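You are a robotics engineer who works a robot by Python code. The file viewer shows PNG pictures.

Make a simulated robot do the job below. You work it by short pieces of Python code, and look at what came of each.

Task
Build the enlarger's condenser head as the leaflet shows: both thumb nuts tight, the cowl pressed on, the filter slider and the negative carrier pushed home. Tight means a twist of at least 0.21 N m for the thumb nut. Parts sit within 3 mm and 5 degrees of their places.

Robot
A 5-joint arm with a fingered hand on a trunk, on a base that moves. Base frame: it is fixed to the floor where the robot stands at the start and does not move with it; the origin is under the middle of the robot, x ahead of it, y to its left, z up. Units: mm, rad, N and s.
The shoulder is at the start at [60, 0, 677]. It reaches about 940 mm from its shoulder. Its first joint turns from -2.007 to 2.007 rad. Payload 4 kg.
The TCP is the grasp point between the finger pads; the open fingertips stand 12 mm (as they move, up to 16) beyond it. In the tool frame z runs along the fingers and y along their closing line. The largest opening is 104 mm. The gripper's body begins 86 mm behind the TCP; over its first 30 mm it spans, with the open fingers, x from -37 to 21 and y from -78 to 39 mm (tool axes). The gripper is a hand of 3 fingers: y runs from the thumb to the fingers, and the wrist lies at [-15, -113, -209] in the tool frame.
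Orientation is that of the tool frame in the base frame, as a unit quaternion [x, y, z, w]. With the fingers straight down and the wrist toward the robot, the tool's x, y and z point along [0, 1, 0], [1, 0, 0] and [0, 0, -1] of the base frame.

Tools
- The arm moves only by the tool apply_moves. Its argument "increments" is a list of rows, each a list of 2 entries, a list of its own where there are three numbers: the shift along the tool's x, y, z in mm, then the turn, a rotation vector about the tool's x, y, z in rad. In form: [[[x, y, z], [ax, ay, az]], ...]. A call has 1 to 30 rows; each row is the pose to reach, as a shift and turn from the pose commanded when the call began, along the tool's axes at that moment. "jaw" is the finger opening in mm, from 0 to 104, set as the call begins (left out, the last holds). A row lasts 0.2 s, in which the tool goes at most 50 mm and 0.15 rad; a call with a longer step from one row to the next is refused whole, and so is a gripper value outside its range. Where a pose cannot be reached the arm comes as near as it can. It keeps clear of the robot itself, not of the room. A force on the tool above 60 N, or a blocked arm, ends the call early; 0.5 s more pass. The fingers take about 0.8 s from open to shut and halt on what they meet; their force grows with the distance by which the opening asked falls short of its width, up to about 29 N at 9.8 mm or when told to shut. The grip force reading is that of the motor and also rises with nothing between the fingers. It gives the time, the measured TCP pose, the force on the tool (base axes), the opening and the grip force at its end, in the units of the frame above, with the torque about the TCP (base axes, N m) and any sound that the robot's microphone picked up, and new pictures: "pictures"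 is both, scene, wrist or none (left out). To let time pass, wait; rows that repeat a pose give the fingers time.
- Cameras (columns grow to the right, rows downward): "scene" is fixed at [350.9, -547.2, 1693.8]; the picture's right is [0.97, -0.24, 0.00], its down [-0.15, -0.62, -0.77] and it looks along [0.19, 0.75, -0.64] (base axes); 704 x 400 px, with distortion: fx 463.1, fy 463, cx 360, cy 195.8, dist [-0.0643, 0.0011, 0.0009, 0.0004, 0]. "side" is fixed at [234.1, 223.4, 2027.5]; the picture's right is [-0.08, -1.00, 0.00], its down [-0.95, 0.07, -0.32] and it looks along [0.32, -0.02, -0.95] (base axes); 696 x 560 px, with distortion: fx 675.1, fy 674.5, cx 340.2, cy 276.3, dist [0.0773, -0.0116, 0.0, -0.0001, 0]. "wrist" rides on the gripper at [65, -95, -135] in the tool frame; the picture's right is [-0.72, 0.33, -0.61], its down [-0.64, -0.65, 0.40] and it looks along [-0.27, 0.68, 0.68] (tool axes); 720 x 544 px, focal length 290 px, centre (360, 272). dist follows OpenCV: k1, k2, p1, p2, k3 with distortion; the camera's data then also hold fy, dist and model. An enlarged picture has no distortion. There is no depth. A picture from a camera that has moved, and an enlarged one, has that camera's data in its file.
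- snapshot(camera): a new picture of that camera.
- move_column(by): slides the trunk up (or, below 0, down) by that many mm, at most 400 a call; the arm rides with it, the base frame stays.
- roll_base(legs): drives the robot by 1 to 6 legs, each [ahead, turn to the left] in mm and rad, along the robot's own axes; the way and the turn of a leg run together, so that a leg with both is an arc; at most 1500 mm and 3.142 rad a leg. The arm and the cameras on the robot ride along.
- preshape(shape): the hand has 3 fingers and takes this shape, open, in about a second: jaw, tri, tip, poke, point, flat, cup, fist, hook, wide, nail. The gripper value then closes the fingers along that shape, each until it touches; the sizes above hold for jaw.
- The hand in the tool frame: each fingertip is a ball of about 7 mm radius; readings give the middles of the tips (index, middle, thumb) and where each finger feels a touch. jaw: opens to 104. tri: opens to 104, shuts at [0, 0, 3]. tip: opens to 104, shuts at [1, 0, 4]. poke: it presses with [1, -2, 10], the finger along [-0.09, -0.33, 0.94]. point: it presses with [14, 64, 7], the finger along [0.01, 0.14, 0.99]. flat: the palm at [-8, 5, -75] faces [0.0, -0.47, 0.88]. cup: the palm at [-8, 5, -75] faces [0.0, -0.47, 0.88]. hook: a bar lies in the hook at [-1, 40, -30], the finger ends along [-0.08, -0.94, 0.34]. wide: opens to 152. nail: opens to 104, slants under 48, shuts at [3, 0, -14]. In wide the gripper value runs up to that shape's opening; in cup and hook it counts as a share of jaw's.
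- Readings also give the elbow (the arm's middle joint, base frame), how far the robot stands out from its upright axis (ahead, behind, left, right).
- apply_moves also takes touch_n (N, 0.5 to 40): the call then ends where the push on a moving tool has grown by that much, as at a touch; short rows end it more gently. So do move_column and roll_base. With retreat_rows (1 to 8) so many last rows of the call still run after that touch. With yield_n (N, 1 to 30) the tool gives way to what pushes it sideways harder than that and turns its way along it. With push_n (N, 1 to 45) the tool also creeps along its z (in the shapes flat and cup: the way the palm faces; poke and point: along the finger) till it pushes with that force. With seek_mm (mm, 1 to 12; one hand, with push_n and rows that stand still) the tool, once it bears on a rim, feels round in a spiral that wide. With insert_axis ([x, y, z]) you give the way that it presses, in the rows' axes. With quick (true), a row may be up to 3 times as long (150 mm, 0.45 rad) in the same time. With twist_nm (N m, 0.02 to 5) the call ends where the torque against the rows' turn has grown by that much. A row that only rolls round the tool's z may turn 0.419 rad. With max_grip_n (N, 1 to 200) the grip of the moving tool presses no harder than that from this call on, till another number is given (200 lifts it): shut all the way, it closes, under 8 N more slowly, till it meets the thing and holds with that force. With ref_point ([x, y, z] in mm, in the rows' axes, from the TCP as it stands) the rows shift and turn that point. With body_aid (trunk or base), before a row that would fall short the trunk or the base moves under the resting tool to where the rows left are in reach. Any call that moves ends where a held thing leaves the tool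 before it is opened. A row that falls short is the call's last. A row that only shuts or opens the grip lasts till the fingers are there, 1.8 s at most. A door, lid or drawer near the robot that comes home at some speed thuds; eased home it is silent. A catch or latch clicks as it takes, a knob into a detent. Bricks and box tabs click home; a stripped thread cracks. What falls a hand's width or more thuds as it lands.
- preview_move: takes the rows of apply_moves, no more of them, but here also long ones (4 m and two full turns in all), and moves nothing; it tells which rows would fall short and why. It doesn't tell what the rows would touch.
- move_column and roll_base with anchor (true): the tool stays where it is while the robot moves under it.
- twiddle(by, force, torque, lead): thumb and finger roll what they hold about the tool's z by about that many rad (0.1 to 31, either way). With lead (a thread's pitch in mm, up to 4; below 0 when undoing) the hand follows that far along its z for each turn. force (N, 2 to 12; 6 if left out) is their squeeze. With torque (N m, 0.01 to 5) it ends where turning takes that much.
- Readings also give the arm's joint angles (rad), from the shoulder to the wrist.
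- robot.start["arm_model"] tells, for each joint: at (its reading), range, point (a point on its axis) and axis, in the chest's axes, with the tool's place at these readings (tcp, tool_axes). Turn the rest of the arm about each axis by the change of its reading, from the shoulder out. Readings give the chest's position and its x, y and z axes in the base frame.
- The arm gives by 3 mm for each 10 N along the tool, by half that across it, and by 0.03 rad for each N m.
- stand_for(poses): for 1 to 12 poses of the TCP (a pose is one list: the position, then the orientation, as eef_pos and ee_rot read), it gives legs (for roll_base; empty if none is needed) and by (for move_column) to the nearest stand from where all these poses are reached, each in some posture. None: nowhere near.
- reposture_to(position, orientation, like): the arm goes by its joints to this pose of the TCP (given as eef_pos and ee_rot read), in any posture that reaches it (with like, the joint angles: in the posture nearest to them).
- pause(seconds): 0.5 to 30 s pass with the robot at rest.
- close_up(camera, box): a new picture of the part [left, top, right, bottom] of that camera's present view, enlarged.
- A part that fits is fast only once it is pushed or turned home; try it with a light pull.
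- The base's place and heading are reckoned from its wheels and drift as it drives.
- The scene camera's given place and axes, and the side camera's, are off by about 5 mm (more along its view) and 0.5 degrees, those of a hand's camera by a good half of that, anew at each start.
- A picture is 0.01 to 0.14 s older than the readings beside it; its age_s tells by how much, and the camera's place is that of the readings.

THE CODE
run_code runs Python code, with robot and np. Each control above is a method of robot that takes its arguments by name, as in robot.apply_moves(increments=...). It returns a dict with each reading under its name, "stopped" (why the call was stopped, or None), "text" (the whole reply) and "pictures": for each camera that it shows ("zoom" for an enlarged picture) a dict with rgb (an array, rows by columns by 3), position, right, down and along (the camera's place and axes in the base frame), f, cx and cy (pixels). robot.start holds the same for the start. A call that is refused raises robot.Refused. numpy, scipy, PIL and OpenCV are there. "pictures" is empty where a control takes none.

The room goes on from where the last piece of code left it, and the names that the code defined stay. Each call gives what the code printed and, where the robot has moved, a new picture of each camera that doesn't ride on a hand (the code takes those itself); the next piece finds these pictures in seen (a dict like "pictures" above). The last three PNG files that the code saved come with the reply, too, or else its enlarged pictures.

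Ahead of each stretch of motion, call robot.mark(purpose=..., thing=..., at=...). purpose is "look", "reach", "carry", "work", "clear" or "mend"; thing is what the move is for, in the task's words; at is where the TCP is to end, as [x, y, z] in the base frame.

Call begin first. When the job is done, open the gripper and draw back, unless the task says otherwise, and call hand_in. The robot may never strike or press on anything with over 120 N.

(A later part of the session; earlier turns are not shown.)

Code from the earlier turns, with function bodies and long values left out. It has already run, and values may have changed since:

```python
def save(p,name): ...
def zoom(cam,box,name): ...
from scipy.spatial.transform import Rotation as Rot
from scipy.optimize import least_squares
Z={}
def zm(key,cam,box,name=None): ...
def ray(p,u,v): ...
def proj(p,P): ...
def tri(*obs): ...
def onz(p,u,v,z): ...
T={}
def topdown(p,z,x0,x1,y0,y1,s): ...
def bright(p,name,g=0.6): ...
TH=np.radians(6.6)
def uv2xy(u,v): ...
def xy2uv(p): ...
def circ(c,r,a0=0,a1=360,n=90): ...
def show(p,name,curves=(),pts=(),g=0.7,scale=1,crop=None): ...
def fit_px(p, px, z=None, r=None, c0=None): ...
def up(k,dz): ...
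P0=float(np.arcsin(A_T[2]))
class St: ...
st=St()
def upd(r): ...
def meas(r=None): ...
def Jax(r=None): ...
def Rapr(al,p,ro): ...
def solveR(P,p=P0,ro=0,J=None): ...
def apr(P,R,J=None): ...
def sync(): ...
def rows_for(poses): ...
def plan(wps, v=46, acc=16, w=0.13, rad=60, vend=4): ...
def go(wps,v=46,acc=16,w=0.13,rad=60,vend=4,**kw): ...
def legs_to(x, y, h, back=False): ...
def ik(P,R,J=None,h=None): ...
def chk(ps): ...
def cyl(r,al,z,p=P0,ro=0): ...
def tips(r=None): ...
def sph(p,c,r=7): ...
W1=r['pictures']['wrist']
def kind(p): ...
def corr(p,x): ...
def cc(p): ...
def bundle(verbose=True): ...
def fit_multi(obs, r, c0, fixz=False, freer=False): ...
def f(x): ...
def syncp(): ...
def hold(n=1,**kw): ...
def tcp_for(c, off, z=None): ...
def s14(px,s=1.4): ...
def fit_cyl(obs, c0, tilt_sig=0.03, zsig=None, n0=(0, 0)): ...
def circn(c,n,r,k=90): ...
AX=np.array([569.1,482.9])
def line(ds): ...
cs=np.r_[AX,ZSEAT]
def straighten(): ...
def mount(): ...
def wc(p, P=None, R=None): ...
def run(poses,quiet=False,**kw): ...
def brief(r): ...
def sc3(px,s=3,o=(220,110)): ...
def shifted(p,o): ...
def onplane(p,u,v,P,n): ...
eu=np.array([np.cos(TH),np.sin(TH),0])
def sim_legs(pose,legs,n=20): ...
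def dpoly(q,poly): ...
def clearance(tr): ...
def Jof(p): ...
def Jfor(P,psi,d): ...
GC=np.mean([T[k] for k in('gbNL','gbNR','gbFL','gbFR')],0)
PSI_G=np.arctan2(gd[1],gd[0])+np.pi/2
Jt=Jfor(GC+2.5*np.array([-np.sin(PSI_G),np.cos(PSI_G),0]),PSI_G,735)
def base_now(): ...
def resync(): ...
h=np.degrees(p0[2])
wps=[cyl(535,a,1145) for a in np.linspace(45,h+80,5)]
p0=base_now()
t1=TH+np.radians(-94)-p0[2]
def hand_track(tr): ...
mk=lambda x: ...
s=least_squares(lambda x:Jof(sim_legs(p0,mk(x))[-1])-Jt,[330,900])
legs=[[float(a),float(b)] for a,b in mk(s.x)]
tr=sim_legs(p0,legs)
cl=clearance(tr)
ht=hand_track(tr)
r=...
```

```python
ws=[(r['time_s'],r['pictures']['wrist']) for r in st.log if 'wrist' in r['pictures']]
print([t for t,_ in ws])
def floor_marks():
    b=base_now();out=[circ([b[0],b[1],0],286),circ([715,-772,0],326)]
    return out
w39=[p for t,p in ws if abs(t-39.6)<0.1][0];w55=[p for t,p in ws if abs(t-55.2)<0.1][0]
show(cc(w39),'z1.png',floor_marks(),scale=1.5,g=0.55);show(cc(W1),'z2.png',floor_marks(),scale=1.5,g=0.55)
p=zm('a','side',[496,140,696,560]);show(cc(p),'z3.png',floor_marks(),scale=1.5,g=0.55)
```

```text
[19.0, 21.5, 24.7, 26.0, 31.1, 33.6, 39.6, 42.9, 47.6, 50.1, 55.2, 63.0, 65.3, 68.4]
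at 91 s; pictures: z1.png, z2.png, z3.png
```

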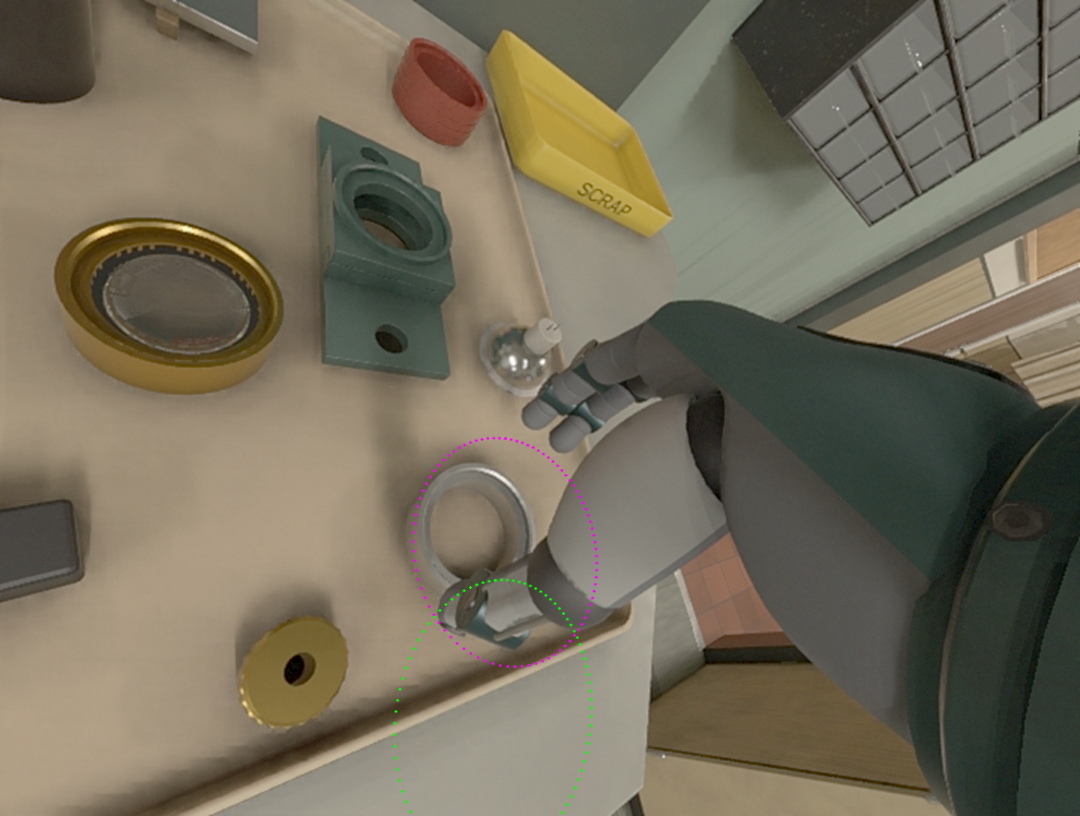

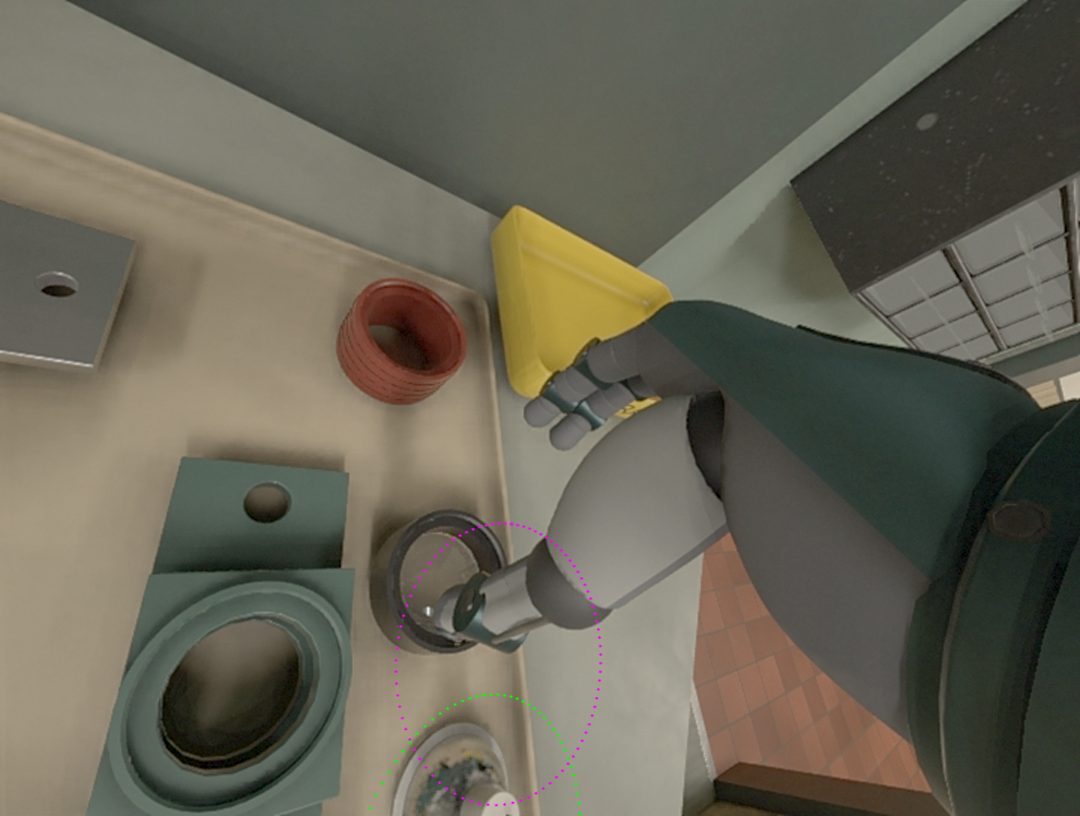

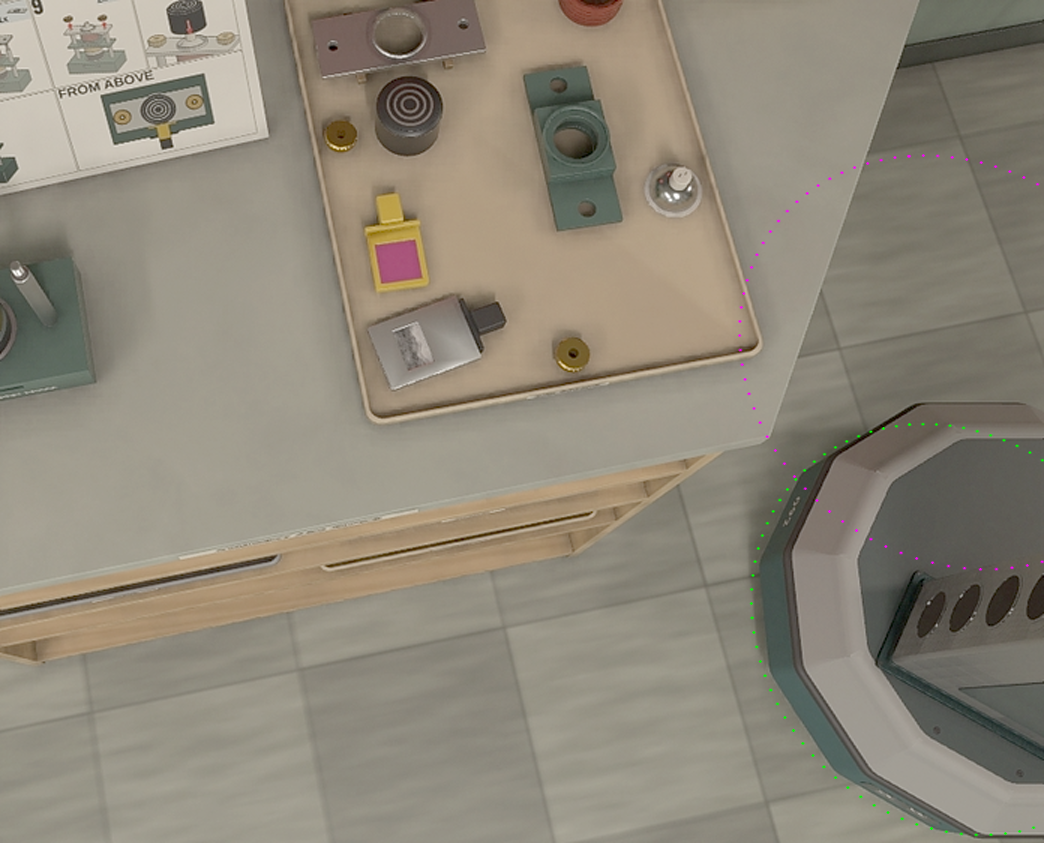

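```python
w=cc(w39);show(w,'z1.png',crop=(400,380,660,544),scale=4,g=0.5)
a=onz(w,702/1.5,662/1.5,0);print('back corner',xy2uv(a)); print('side floor',xy2uv(onz(w,652/1.5,698/1.5,0)),'plinth',xy2uv(onz(w,637/1.5,792/1.5,0)))
print('W1 corner',xy2uv(onz(cc(W1),715/1.5,803/1.5,0)))
for U in (150,200,250):
  print(U,[ (xy2uv(q),round(q[2])) for q in (onplane(w,650/1.5,750/1.5,eu*U,eu),onplane(w,935/1.5,800/1.5,eu*U,eu))])
print('base',xy2uv(base_now()),np.degrees(base_now()[2]-TH))
for t in (42.9,55.2):
    p=[p for tt,p in ws if abs(tt-t)<0.1][0];show(cc(p),'z2.png' if t<50 else 'z3.png',crop=(400,340,680,544),scale=3,g=0.5)
```

```text
back corner [   79.23 -1549.72]
side floor [   71.32 -1236.91] plinth [ -101.19 -1072.1 ]
W1 corner [   60.72 -1553.59]
150 [(array([ 150.  , -785.79]), 364), (array([ 150.  , -776.62]), 821)]
200 [(array([ 200.  , -685.54]), 460), (array([ 200.  , -677.59]), 856)]
250 [(array([ 250. , -585.3]), 555), (array([ 250.  , -578.57]), 891)]
base [ 242.98 -712.85] -40.820818960711996
at 91 s; pictures: z1.png, z2.png, z3.png
```

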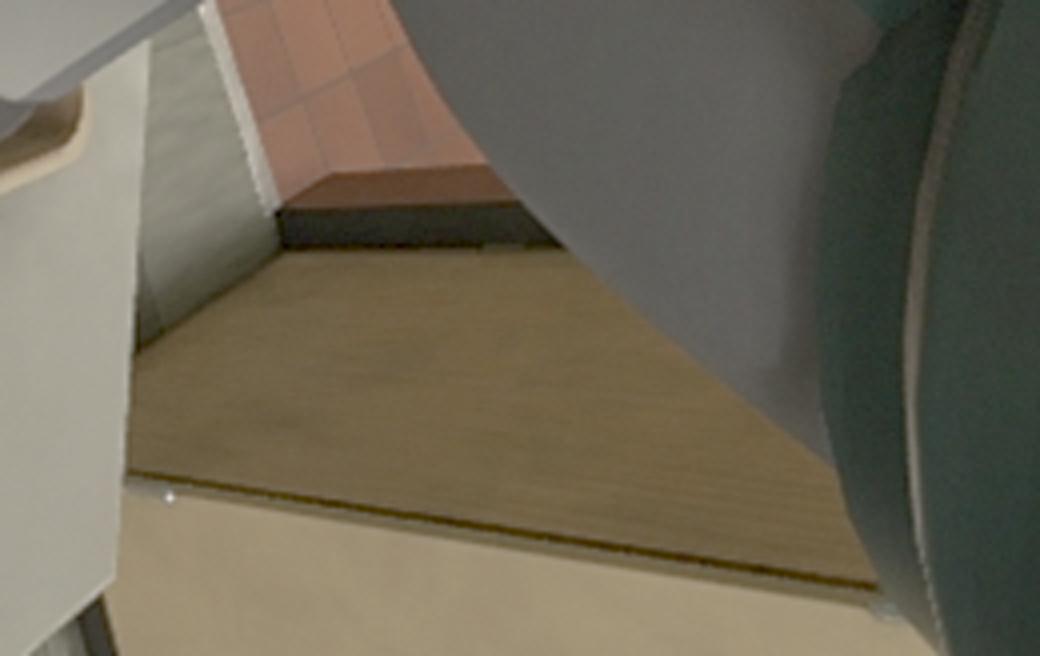

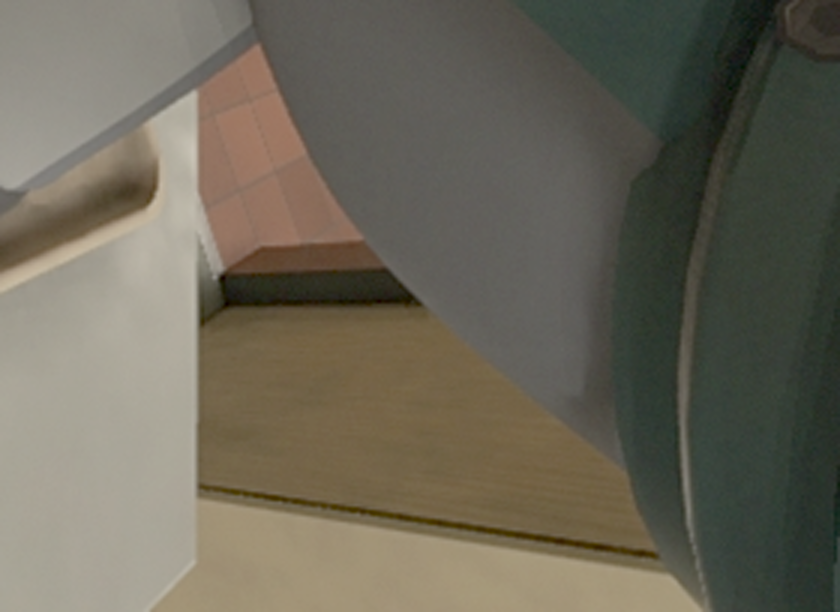

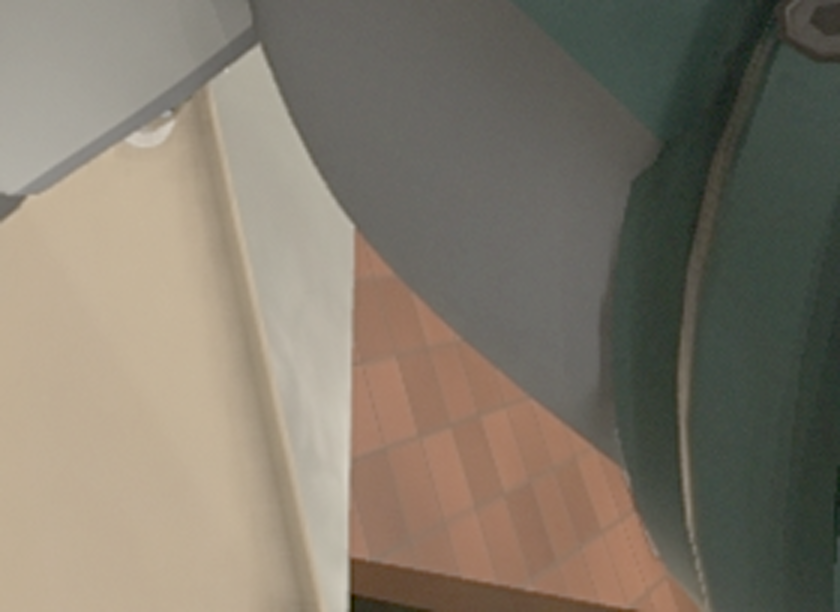

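```python
CUP=np.array([75.,-935])
p0=base_now();Jt=Jfor(GC+2.5*np.array([-np.sin(PSI_G),np.cos(PSI_G),0]),PSI_G,690)
mk=lambda x:[[-80,-80/585],[0,x[0]],[x[1],0],[200,np.radians(24)]]
s=least_squares(lambda x:Jof(sim_legs(p0,mk(x))[-1])-Jt,[0.4,300]);legs=[[float(a),float(b)] for a,b in mk(s.x)];tr=sim_legs(p0,legs)
cl=clearance(tr);ht=hand_track(tr);print(legs,'clear',cl,'end',xy2uv(tr[-1]),np.degrees(tr[-1,2]-TH),'hand max u',ht[:,:,0].max(),ht[-1,0])
print('cupboard',np.round([np.linalg.norm(xy2uv(p)-CUP) for p in tr[::6]]))
if cl[0]>345 and cl[1]>60 and ht[:,:,0].max()<880:
    robot.mark(purpose='mend',thing='green filter plate',at=[float(GC[0]),float(GC[1]),925])
    r=upd(robot.roll_base(legs=legs));print(r['text']);sync();print(base_now(),tr[-1])
    W=robot.snapshot(camera='wrist')['pictures']['wrist'];Z['W10']=W
    show(wc(W),'z1.png',[circ(T[k],29) for k in ['red','cowl','gring']],pts=[T[k] for k in('ghN','ghF','thL','thR','lamptop','nut2')],scale=1.5)
```

```text
[[-80.0, -0.13675213675213677], [0.0, 0.4339499867421235], [265.64547594034985, 0.0], [200.0, 0.4188790204786391]] clear (368.0176936935814, 160.73162841796875) end [ 623.62 -804.33] 0.20736352407644987 hand max u 818.5117644303155 [ 785.21 -210.28]
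cupboard [279. 282. 289. 298. 300. 300. 300. 301. 319. 354. 400. 445. 498. 554.]
time_s: 96.1
eef_pos: [804.9, -189.0, 1143.3]
ee_rot: [0.041, 0.999, -0.001, 0.001]
ft_force: [-1.0, 0.0, -0.3]
torque: [-0.01, -0.01, 0.0]
gripper_width: 77.6
grip_force: 0.1
shape: jaw
fingertips: [[6.4, 45.7, 4.8], [-11.1, 45.3, 4.2], [-0.3, -45.9, 2.5]]
joint angles: [-1.368, 0.082, 0.0, 1.705, 0.0, 0.71, -0.003]
elbow: [776.6, -656.0, 1390.3]
trunk travel left (down, up): [-570.0, 420.0]
robot x, y, heading: [713.7, -727.5, 0.114]
stands out: [286.0, 286.0, 595.0, 326.0]
chest position: [713.1, -727.9, 1056.4]
chest axes: [[0.9932, 0.1168, -0.0001], [-0.1168, 0.9932, -0.0002], [0.0001, 0.0002, 1.0]]
stops so far: 1
[ 713.1  -727.9     0.12] [ 711.93 -727.32    0.12]
at 96 s; pictures: scene, side, z1.png
```

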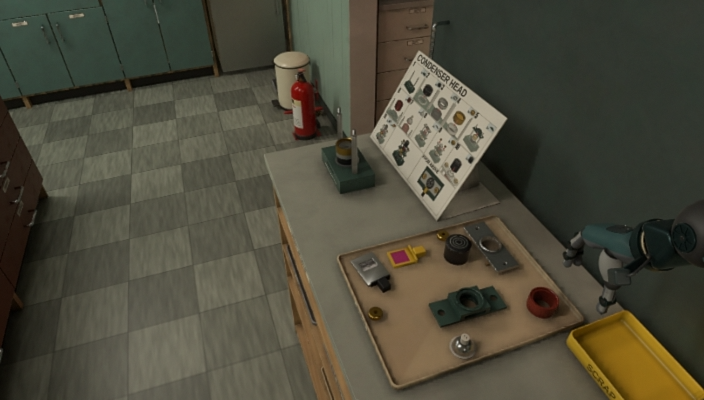

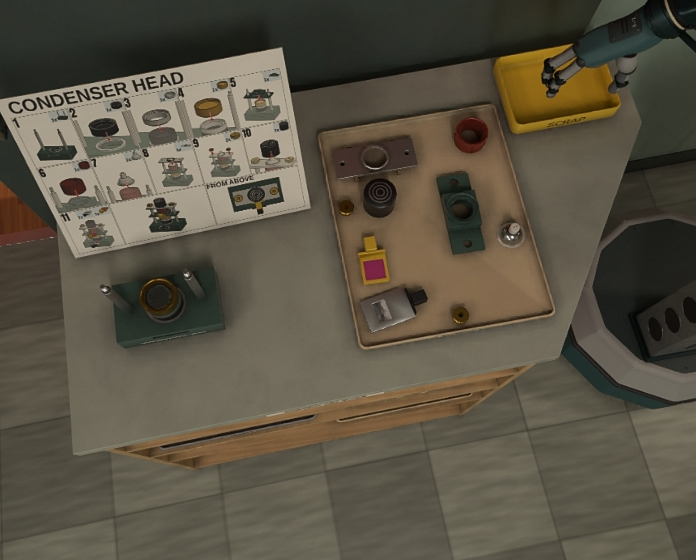

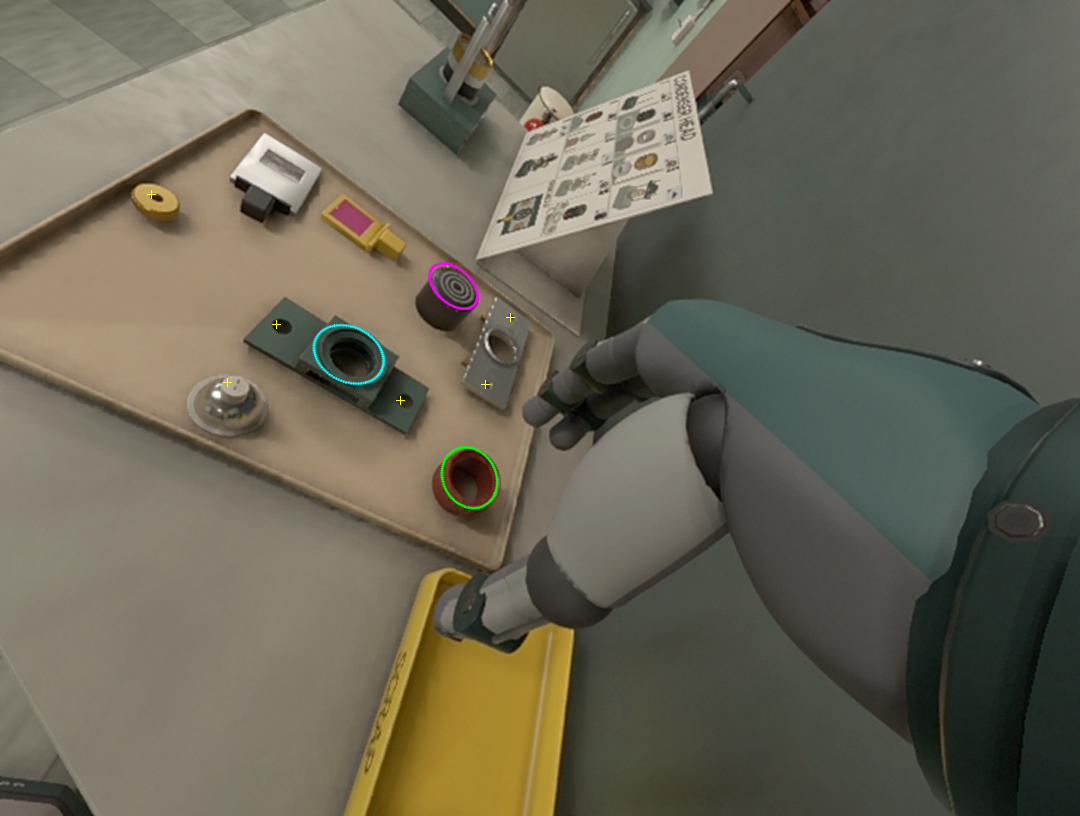

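```python
G=tcp_for(GC,(-1.5,-1),933)
robot.mark(purpose='reach',thing='green filter plate',at=G.tolist())
r=go([[G[0]+6,G[1]-3,1040],[G[0]+6,G[1]-3,972]],rad=60,v=40,acc=14,pictures='wrist')
p=zm('w11','wrist',[170,250,450,490]);show(wc(p),'z1.png',[circ(T['gring'],29)[::2]],pts=[T[k] for k in('ghN','ghF','gNL','gNR','gFL','gFR','gbNL','gbNR','gbFL','gbFR')],scale=1.4)
show(wc(r['pictures']['wrist']),'z2.png',pts=list(T.values()),scale=1.5)
```

```text
time_s 98.5 | eef_pos [708.2, -34.7, 970.9] | ft_force [0.6, 0.3, 0.1] | torque [-0.01, -0.03, -0.01] | gripper_width 77.6 | grip_force 0.0 | fingertips [[6.4, 45.7, 4.8], [-11.1, 45.3, 4.2], [-0.3, -45.9, 2.5]]
   > stops so far: 1
   meas-cmd [-3.37  0.52 -1.1 ] [ 0.11  0.23 -0.05] q [-1.524, 0.665, 0.0, 1.356, 0.0, 0.471, 0.005]
at 98 s; pictures: scene, side, z1.png, z2.png
```

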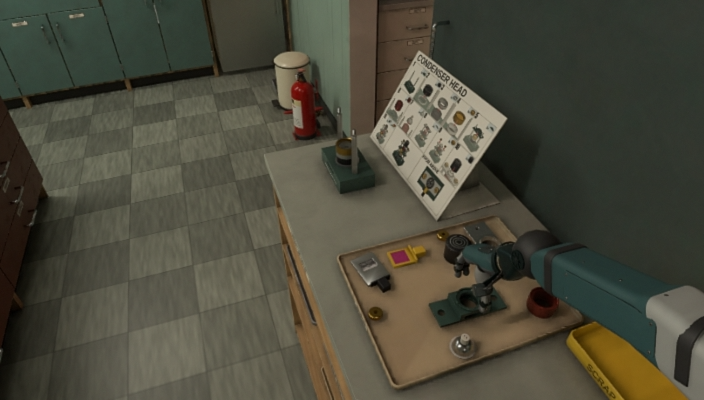

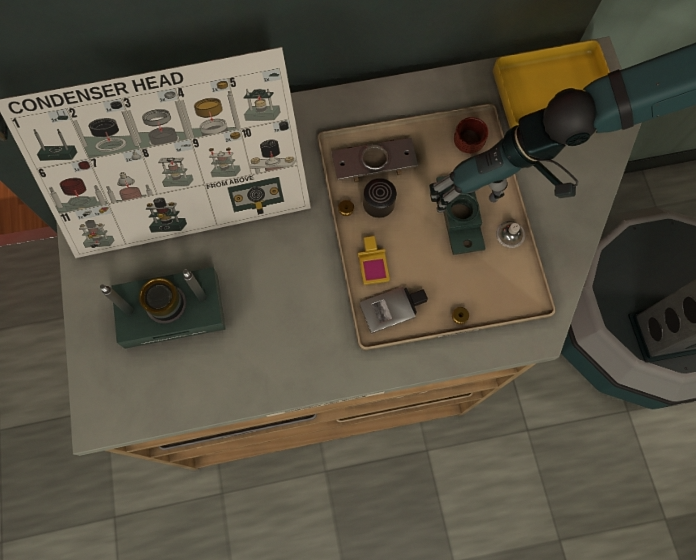

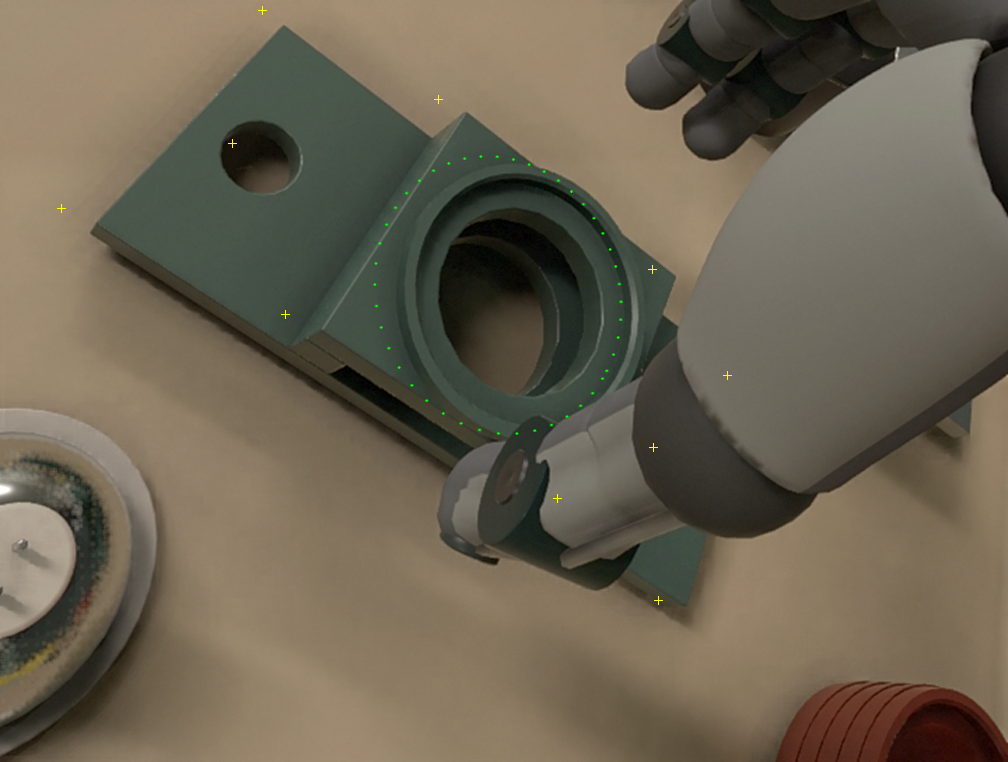

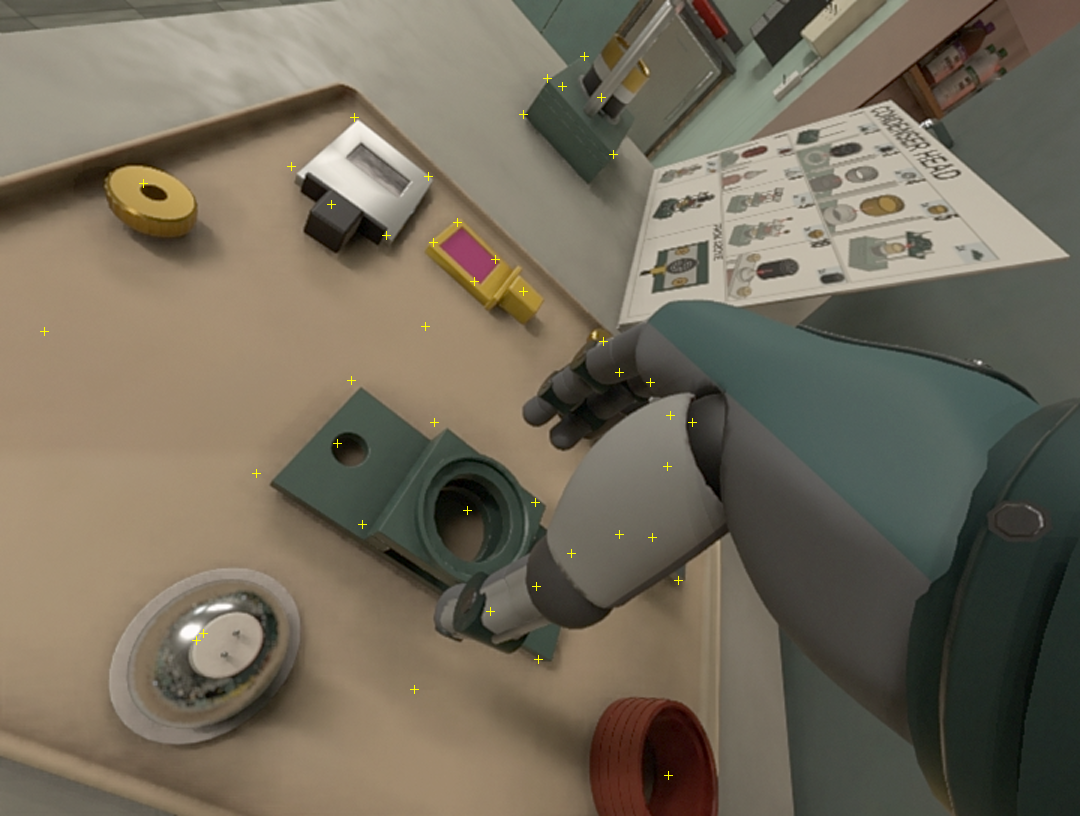

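```python
st.G=(np.eye(3),np.zeros(3))
def meas(r=None):
    r=r or st.r; Gr,Gt=st.G; return Gr@np.array(r['eef_pos'],float)+Gt,Gr@Rot.from_quat(r['ee_rot']).as_matrix()
def Jax(r=None):
    r=r or st.r; Gr,Gt=st.G; return Gr@(np.array(r['chest position'])+np.array(r['chest axes'][0])*60)+Gt
def base_now():
    Gr,Gt=st.G;ch=Gr@np.array(st.r['chest position'])+Gt;a=Gr@np.array(st.r['chest axes'][0]);return np.array([ch[0],ch[1],np.arctan2(a[1],a[0])])
_ik=ik
def ik(P,R,J=None,h=None): return _ik(P,R,J,base_now()[2] if h is None else h)
def locate(obs,apply=True,extra=None):
    # obs: (picture, world point, pixel): true tool pose, and from it the drift of the wheels' frame
    def pose(x): return st.P+x[:3],Rot.from_rotvec(x[3:]*1e-3).as_matrix()@st.R
    def f(x):
        P,R=pose(x);out=[]
        for p,X,uv in obs:
            q=wc(p,P,R);out+=list((proj(q,X)[0]-uv)*np.linalg.norm(X-q['position'])/q['f']/0.4)
        return out+[x[0]/20,x[1]/20,x[2]/1.0,x[3]/2.5,x[4]/2.5,x[5]/20]
    s=least_squares(f,np.zeros(6),loss='soft_l1');print('locate',s.x,'res mm',np.round(s.fun[:-6]*0.4,1))
    if apply:
        P,R=pose(s.x);Pm,Rm=meas();dz=Rot.from_matrix(R@Rm.T).as_rotvec()[2];M=Rot.from_rotvec([0,0,dz]).as_matrix()
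        t=P-M@Pm;t[2]=0;st.G=(M@st.G[0],M@st.G[1]+t);st.P=P;st.R=Rot.from_rotvec([0,0,s.x[5]*1e-3]).as_matrix()@st.R
        print('G yaw deg',np.degrees(Rot.from_matrix(st.G[0]).as_rotvec()[2]),'t',st.G[1],'tool yaw',np.degrees(np.arctan2(st.R[1,1],st.R[0,1])),'base uv',xy2uv(base_now()))
Wl=st.log[-1]['pictures']['wrist']
pk=dict(gNL=(284,26),gNR=(97,223),ghN=(262,157),gbNL=(466,112),gbNR=(323,329),gbFL=(675,277),gFR=(687,604))
obs=[(Z['w11'],T[k],s14([v])[0]) for k,v in pk.items()]+[(Wl,T['nut2'],s14([(154,191)],1.5)[0]),(Wl,T['lamptop'],s14([(226,645)],1.5)[0])]
locate(obs);print(np.degrees(PSI_G))
show(wc(Wl),'z2.png',pts=list(T.values()),scale=1.5)
```

```text
locate [ -6.27  -1.41  -1.81  -0.1   -0.67 -11.84] res mm [ 0.7 -0.6 -0.3  0.6 -0.1  0.1 -0.5 -0.2 -0.4  0.1  0.2 -0.2 -0.1  0.3  0.   0.1  1.1 -0.2]
G yaw deg -0.6251849607977832 t [-2.48  5.8   0.  ] tool yaw 93.15876897284485 base uv [ 613.9  -805.73]
94.3058081807676
at 98 s; pictures: z2.png
```

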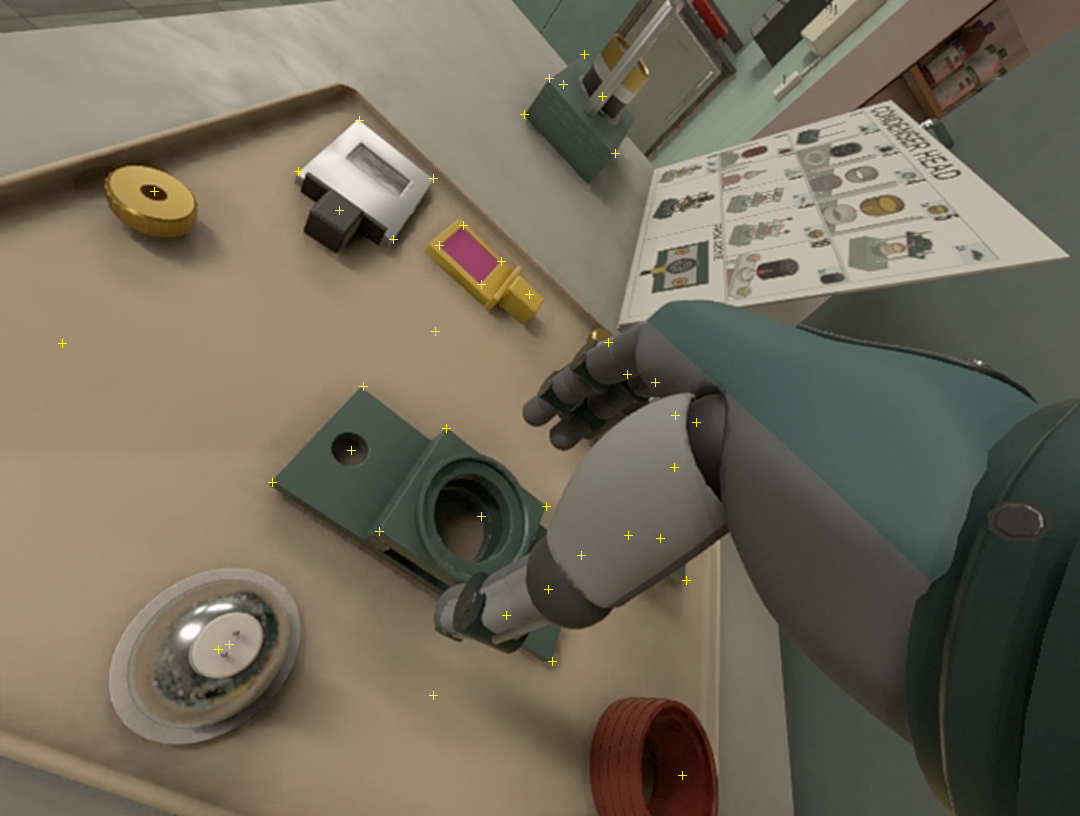

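```python
G=tcp_for(GC,(-1.5,-1),932.5);print(G,st.P)
r=go([G],v=14,acc=8,vend=3,jaw=72,touch_n=6)
r=hold(2,jaw=0,max_grip_n=14,pictures='wrist')
p=zm('w12','wrist',[170,220,450,460]);show(wc(p),'z1.png',pts=[T[k] for k in('ghN','ghF','gNL','gNR','gFL','gFR','gbNL','gbNR','gbFL','gbFR')],scale=1.4)
p=zm('a','scene',[415,262,531,335]);show(cc(p),'z2.png',pts=[T[k] for k in('ghN','ghF','gNL','gNR','gFL','gFR','gbNL','gbNR','gbFL','gbFR')],scale=1.4)
```

```text
[705.58 -32.19 932.5 ] [705.3  -36.62 970.19]
time_s 100.5 | eef_pos [710.8, -31.0, 934.3] | ft_force [-0.2, -0.6, 0.1] | torque [0.0, -0.01, -0.02] | gripper_width 73.8 | grip_force 0.0 | fingertips [[6.3, 42.6, 4.1], [-11.0, 42.9, 4.1], [0.5, -44.1, 3.3]]
   > stops so far: 1
   meas-cmd [ 2.36 -0.76  1.8 ] [-0.11 -0.12 -0.04] q [-1.522, 0.723, 0.0, 1.367, 0.0, 0.405, 0.0]
time_s 102.2 | eef_pos [710.9, -31.1, 934.3] | ft_force [-0.2, 0.8, 1.0] | mean force [-0.01, 0.22, 0.1] | torque [0.0, 0.0, 0.03] | gripper_width 51.2 | grip_force 14.0 | fingertips [[5.5, 29.6, 3.3], [-10.8, 31.0, 4.2], [-0.1, -37.7, 2.8]] | touch [[5.9, 26.3, 4.1], [-11.6, 26.0, 3.8], [-0.7, -31.9, 3.6]]
   > stops so far: 1
   meas-cmd [ 2.46 -0.86  1.8 ] [-0.11 -0.12 -0.04] q [-1.522, 0.723, 0.0, 1.368, 0.0, 0.405, 0.0]
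at 102 s; pictures: scene, side, z1.png, z2.png
```

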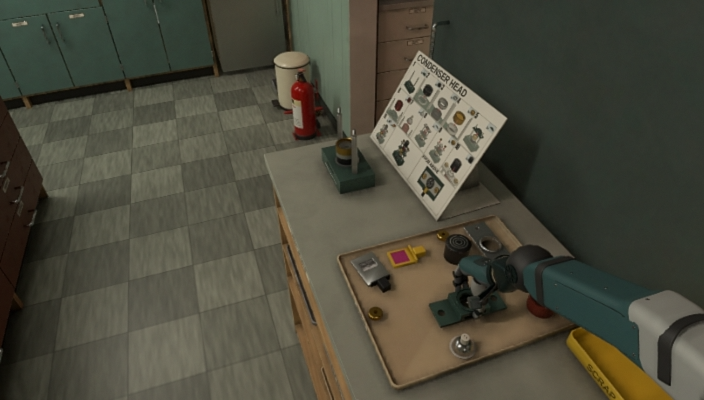

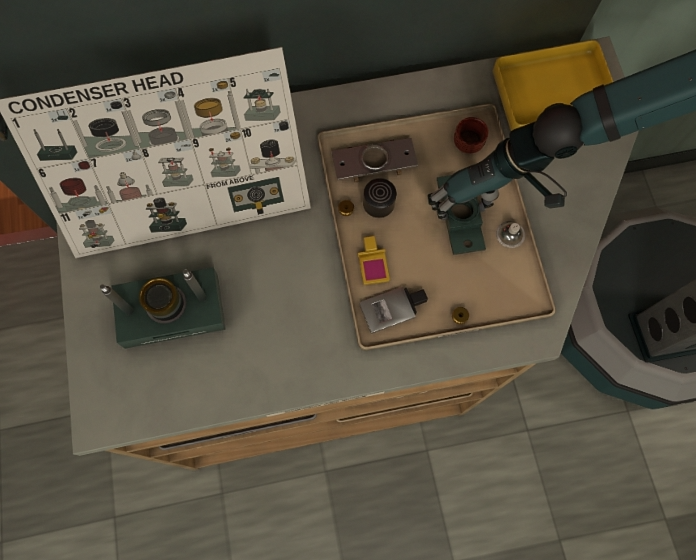

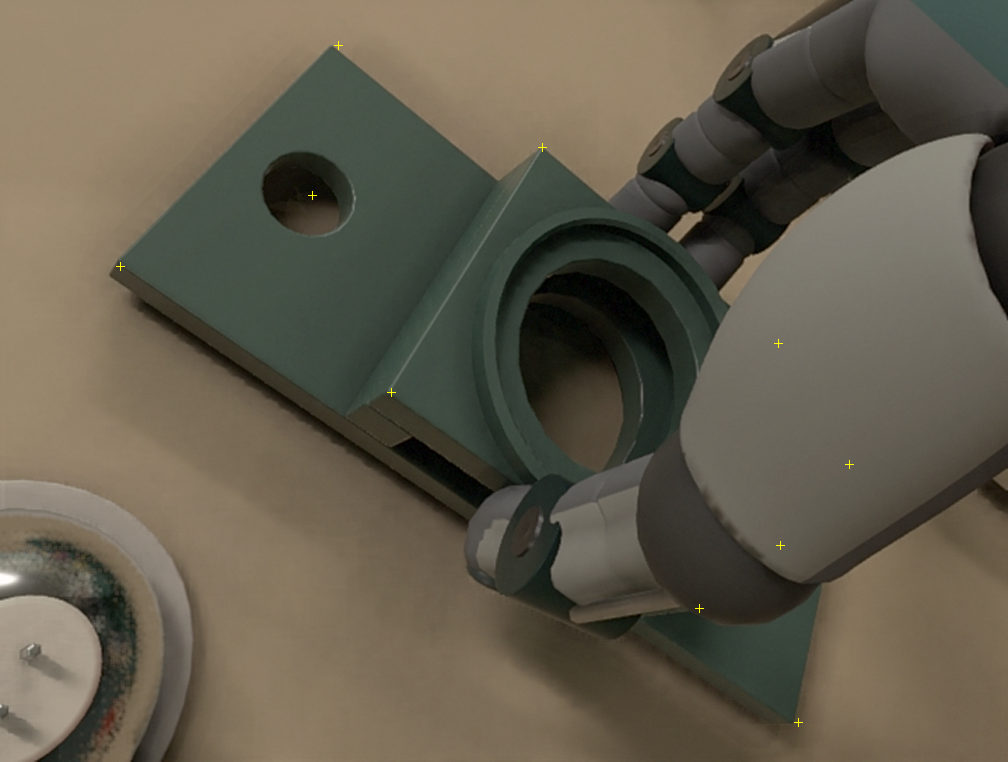

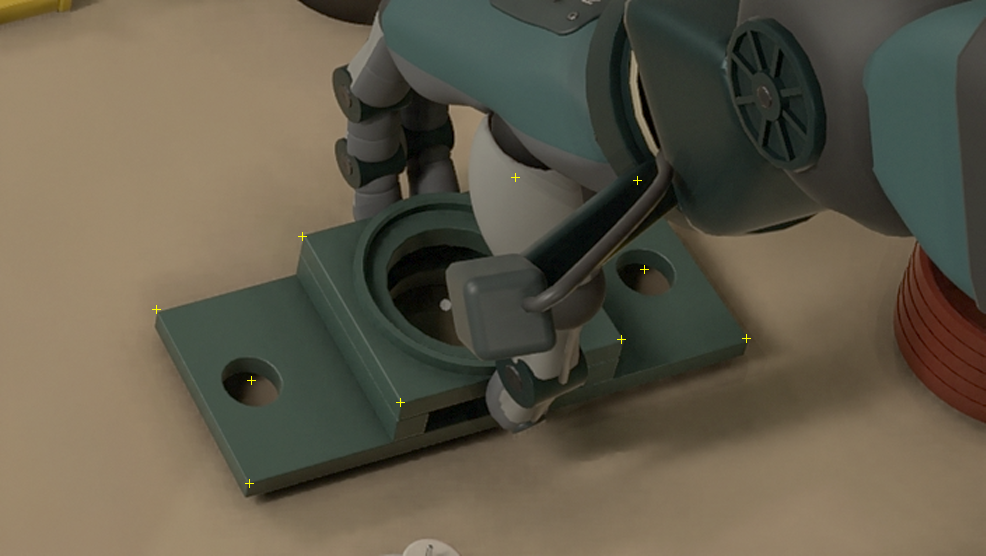

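```python
robot.mark(purpose='carry',thing='green filter plate',at=[569,483,1024])
h=np.degrees(base_now()[2])
r=go([st.P+[0,0,90],cyl(520,h+92,1150)],rad=70,v=40,acc=10,pictures='wrist')
p=zm('w13','wrist',[170,220,450,460]);show(p,'z1.png',scale=1.4)
p=zm('a','scene',[490,190,640,290]);show(p,'z2.png',scale=1.4)
for k in ('ghN','ghF','gNL','gNR','gFL','gFR','gbNL','gbNR','gbFL','gbFR','gring'): print(k,Rot.from_euler('z',-(PSI_G-np.pi/2)).as_matrix()@(T[k]-[*GC[:2],T['ghN'][2]]))
```

```text
time_s 105.1 | eef_pos [694.8, -206.1, 1151.5] | ft_force [0.1, -0.1, -2.2] | torque [0.02, 0.0, -0.02] | gripper_width 50.1 | grip_force 14.4 | fingertips [[5.5, 29.6, 3.3], [-10.8, 31.0, 4.2], [-0.1, -37.7, 2.8]] | touch [[5.7, 26.4, 4.7], [-10.8, 26.3, 3.9], [-0.3, -32.6, 3.2]]
   > stops so far: 1
   meas-cmd [0.93 0.67 1.5 ] [-0.11 -0.12  0.19] q [-1.574, 0.042, 0.0, 1.728, 0.0, 0.728, -0.005]
ghN [-59.89   0.12   0.  ]
ghF [60.44  0.12 -0.04]
gNL [-74.31  29.87  -0.15]
gNR [-74.61 -29.    -0.1 ]
gFL [75.02 28.78 -0.12]
gFR [ 75.   -28.75  -0.08]
gbNL [-32.97  28.67  16.9 ]
gbNR [-32.8  -28.61  16.87]
gbFL [33.02 28.75 16.91]
gbFR [ 32.75 -28.81  16.88]
gring [ 1.02 -0.02 20.96]
at 105 s; pictures: scene, side, z1.png, z2.png
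```

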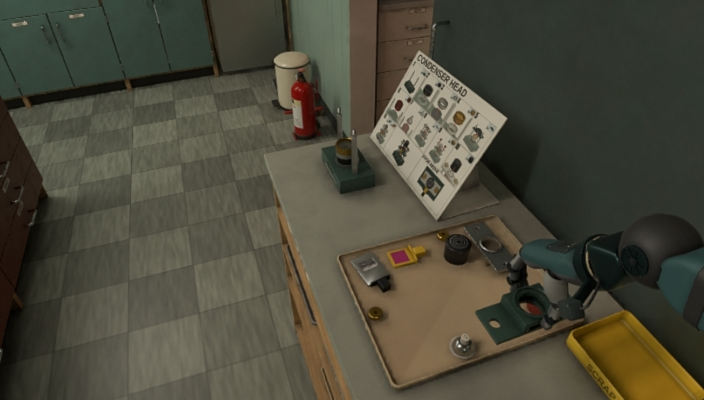

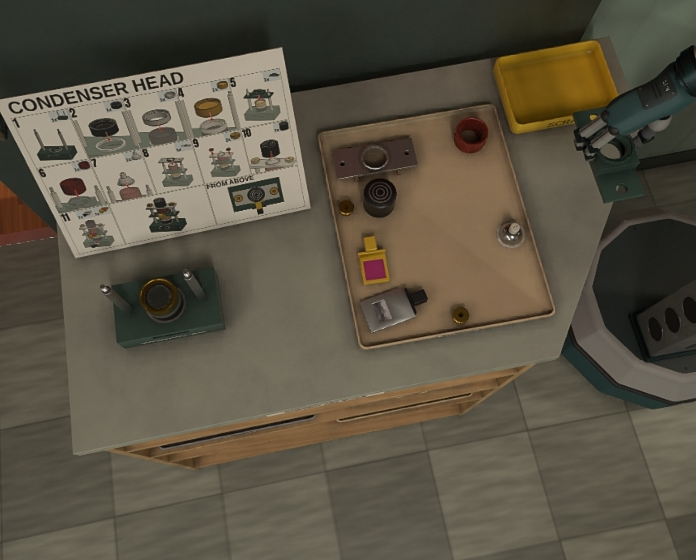

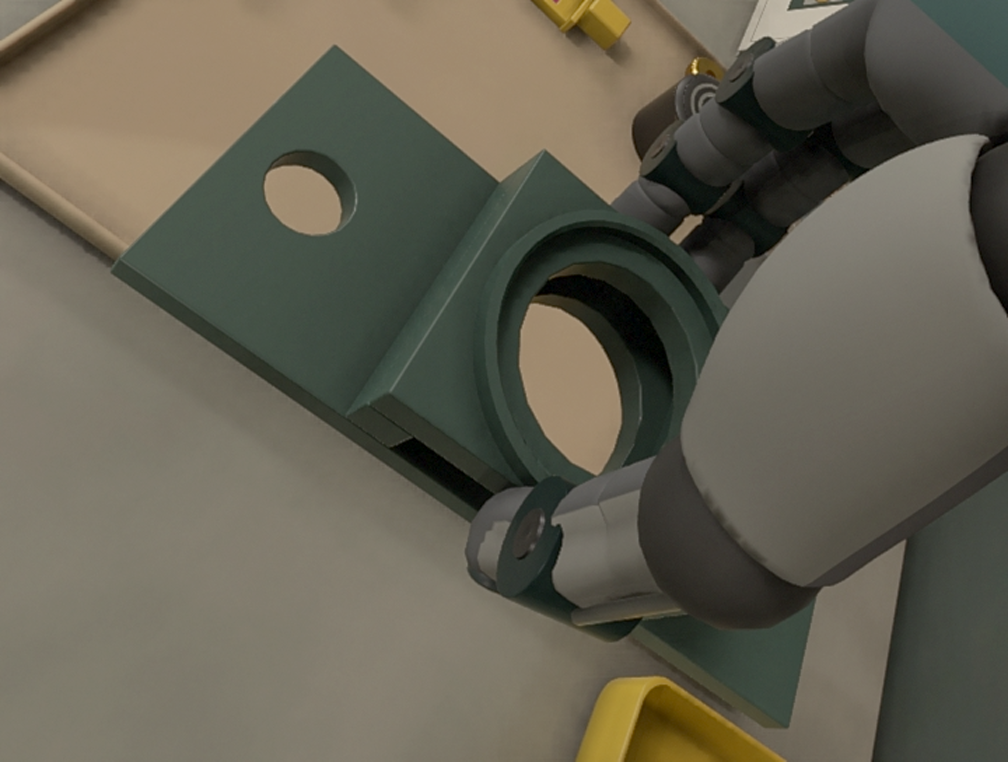

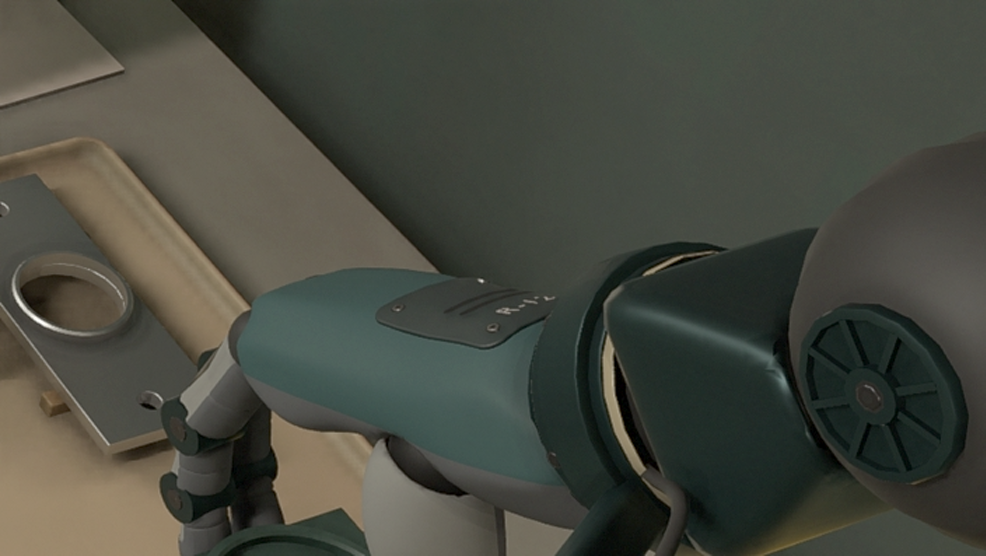

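```python
R_OT=np.array([[-1.,0,0],[0,1,0],[0,0,-1]])  # object (right, ahead, up) in tool axes for a straight-down hand
def fit_hand(obs,t0,R0=R_OT,sig_t=3,sig_r=35):
    # obs: (wrist picture, object point, pixel) -> pose of the object in the tool frame
    I=np.eye(3);O=np.zeros(3)
    def pose(x): return np.array(t0)+x[:3],R0@Rot.from_rotvec(x[3:]*1e-3).as_matrix()
    def f(x):
        t,R=pose(x);out=[]
        for p,X,uv in obs:
            q=wc(p,O,I);Y=t+R@np.array(X,float);out+=list((proj(q,Y)[0]-uv)*np.linalg.norm(Y-q['position'])/q['f']/0.3)
        return out+list(x[:3]/sig_t)+list(x[3:]/sig_r)
    s=least_squares(f,np.zeros(6));t,R=pose(s.x);sdv=np.sqrt(np.diag(np.linalg.inv(s.jac.T@s.jac)))
    print('in hand t',t,'rot deg',np.degrees(s.x[3:]*1e-3),'sd',sdv[:3],np.degrees(sdv[3:]*1e-3),'res',np.round(s.fun[:-6]*.3,1));return t,R
GM=dict(gNL=(-75,29,0),gNR=(-75,-29,0),ghN=(-60,0,0),ghF=(60,0,0),gbNL=(-33,29,17),gbNR=(-33,-29,17),gFR=(75,-29,0),gFL=(75,29,0),gbFL=(33,29,17),gbFR=(33,-29,17))
pk=dict(gNL=(335,45),gNR=(118,261),ghN=(310,192),gbNL=(544,149),gbNR=(390,392),gFR=(789,727))
tg_,Rg_=fit_hand([(Z['w13'],GM[k],s14([v])[0]) for k,v in pk.items()],[-1.5,-1,17])
pd=T['postL']-T['postR'];PSI_A=np.arctan2(pd[1],pd[0])-np.pi/2;bd=T['bFL']-T['bFR'];print(np.degrees(PSI_A),np.degrees(np.arctan2(bd[1],bd[0]))-90)
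PSI_A=np.radians(6.5)
yaw_in=Rot.from_matrix(R_OT.T@Rg_).as_rotvec()[2];psi=PSI_A-yaw_in
Pt=np.r_[AX,0]-Rapr(psi,P0,0)@tg_;Jt=Jfor(Pt,psi,565);print('J',xy2uv(Jt))
p0=base_now()
mk=lambda x:[[-130,np.radians(-33)],[-x[2],0],[-380,np.radians(-60)],[-x[0],0]]
def mk(x): return [[-130,np.radians(-33)],[-x[1],0],[-420,np.radians(-57)-(p0[2]-TH)],[-x[0],0]]
s=least_squares(lambda x:Jof(sim_legs(p0,mk(x))[-1])-Jt,[700,200]);legs=[[float(a),float(b)] for a,b in mk(s.x)];tr=sim_legs(p0,legs)
cl=clearance(tr);ht=hand_track(tr);print(legs,'clear',cl,'end',xy2uv(tr[-1]),np.degrees(tr[-1,2]-TH),'hand max u',ht[:,:,0].max(),ht[-1,0],'cup',min(np.linalg.norm(xy2uv(p)-CUP) for p in tr))
```

```text
in hand t [-1.42 -1.3  18.12] rot deg [-0.69  0.99  0.43] sd [0.12 0.23 0.33] [0.47 0.3  0.15] res [-0.2 -0.1  0.1 -0.2  0.3  0.3 -0.1 -0.2 -0.1  0.1  0.   0.1]
6.573568055776444 6.331977597133758
J [ 57.03 405.78]
[[-130.0, -0.5759586531581288], [-292.15492961427907, 0.0], [-420.0, -0.9855977900777816], [-717.0224700016132, 0.0]] clear (362.00958627470715, 170.8330078125) end [ 57.03 465.78] -89.99999999999999 hand max u 852.4298870949006 [647.08 423.59] cup 369.33479524678916
at 105 s; pictures: none, as the robot has not moved
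```

```python
def drive(legs,**kw):
    b0=base_now();r=upd(robot.roll_base(legs=legs,**kw));brief(r);b1=base_now()
    M=Rot.from_euler('z',b1[2]-b0[2]).as_matrix()
    st.P=M@(st.P-[b0[0],b0[1],0])+[b1[0],b1[1],0];st.R=M@st.R
    P,R=meas();print('base uv',xy2uv(b1),np.degrees(b1[2]-TH),'meas-cmd',P-st.P,np.degrees(Rot.from_matrix(R@st.R.T).as_rotvec()))
    if r['stopped']: sync()
    return r
r=drive(legs)
W=robot.snapshot(camera='wrist')['pictures']['wrist'];Z['W14']=W
show(wc(W),'z1.png',[circ(cs,33)],pts=[T[k] for k in('postL','postR','bFL','bFR','bBR','bFLb','bFRb')],scale=1.5)
p=zm('s14','scene',[280,55,420,195]);show(cc(p),'z2.png',[sph(cc(p),c) for c in tips()],scale=1.5)
```

```text
time_s 114.7 | eef_pos [509.5, 501.4, 1151.3] | ft_force [0.7, -0.8, -1.5] | torque [0.0, -0.02, 0.01] | gripper_width 49.6 | grip_force 14.2 | fingertips [[5.5, 29.6, 3.3], [-11.8, 29.9, 4.9], [-0.1, -37.7, 2.8]] | touch [[6.1, 25.4, 4.7], [-11.2, 26.1, 5.1], [-0.2, -32.0, 3.3]]
   > stops so far: 1
base uv [ 47.6 480.7] -89.6339493056585 meas-cmd [-0.29 -2.86  1.3 ] [-0.    0.   -0.06]
at 115 s; pictures: scene, side, z1.png, z2.png
```

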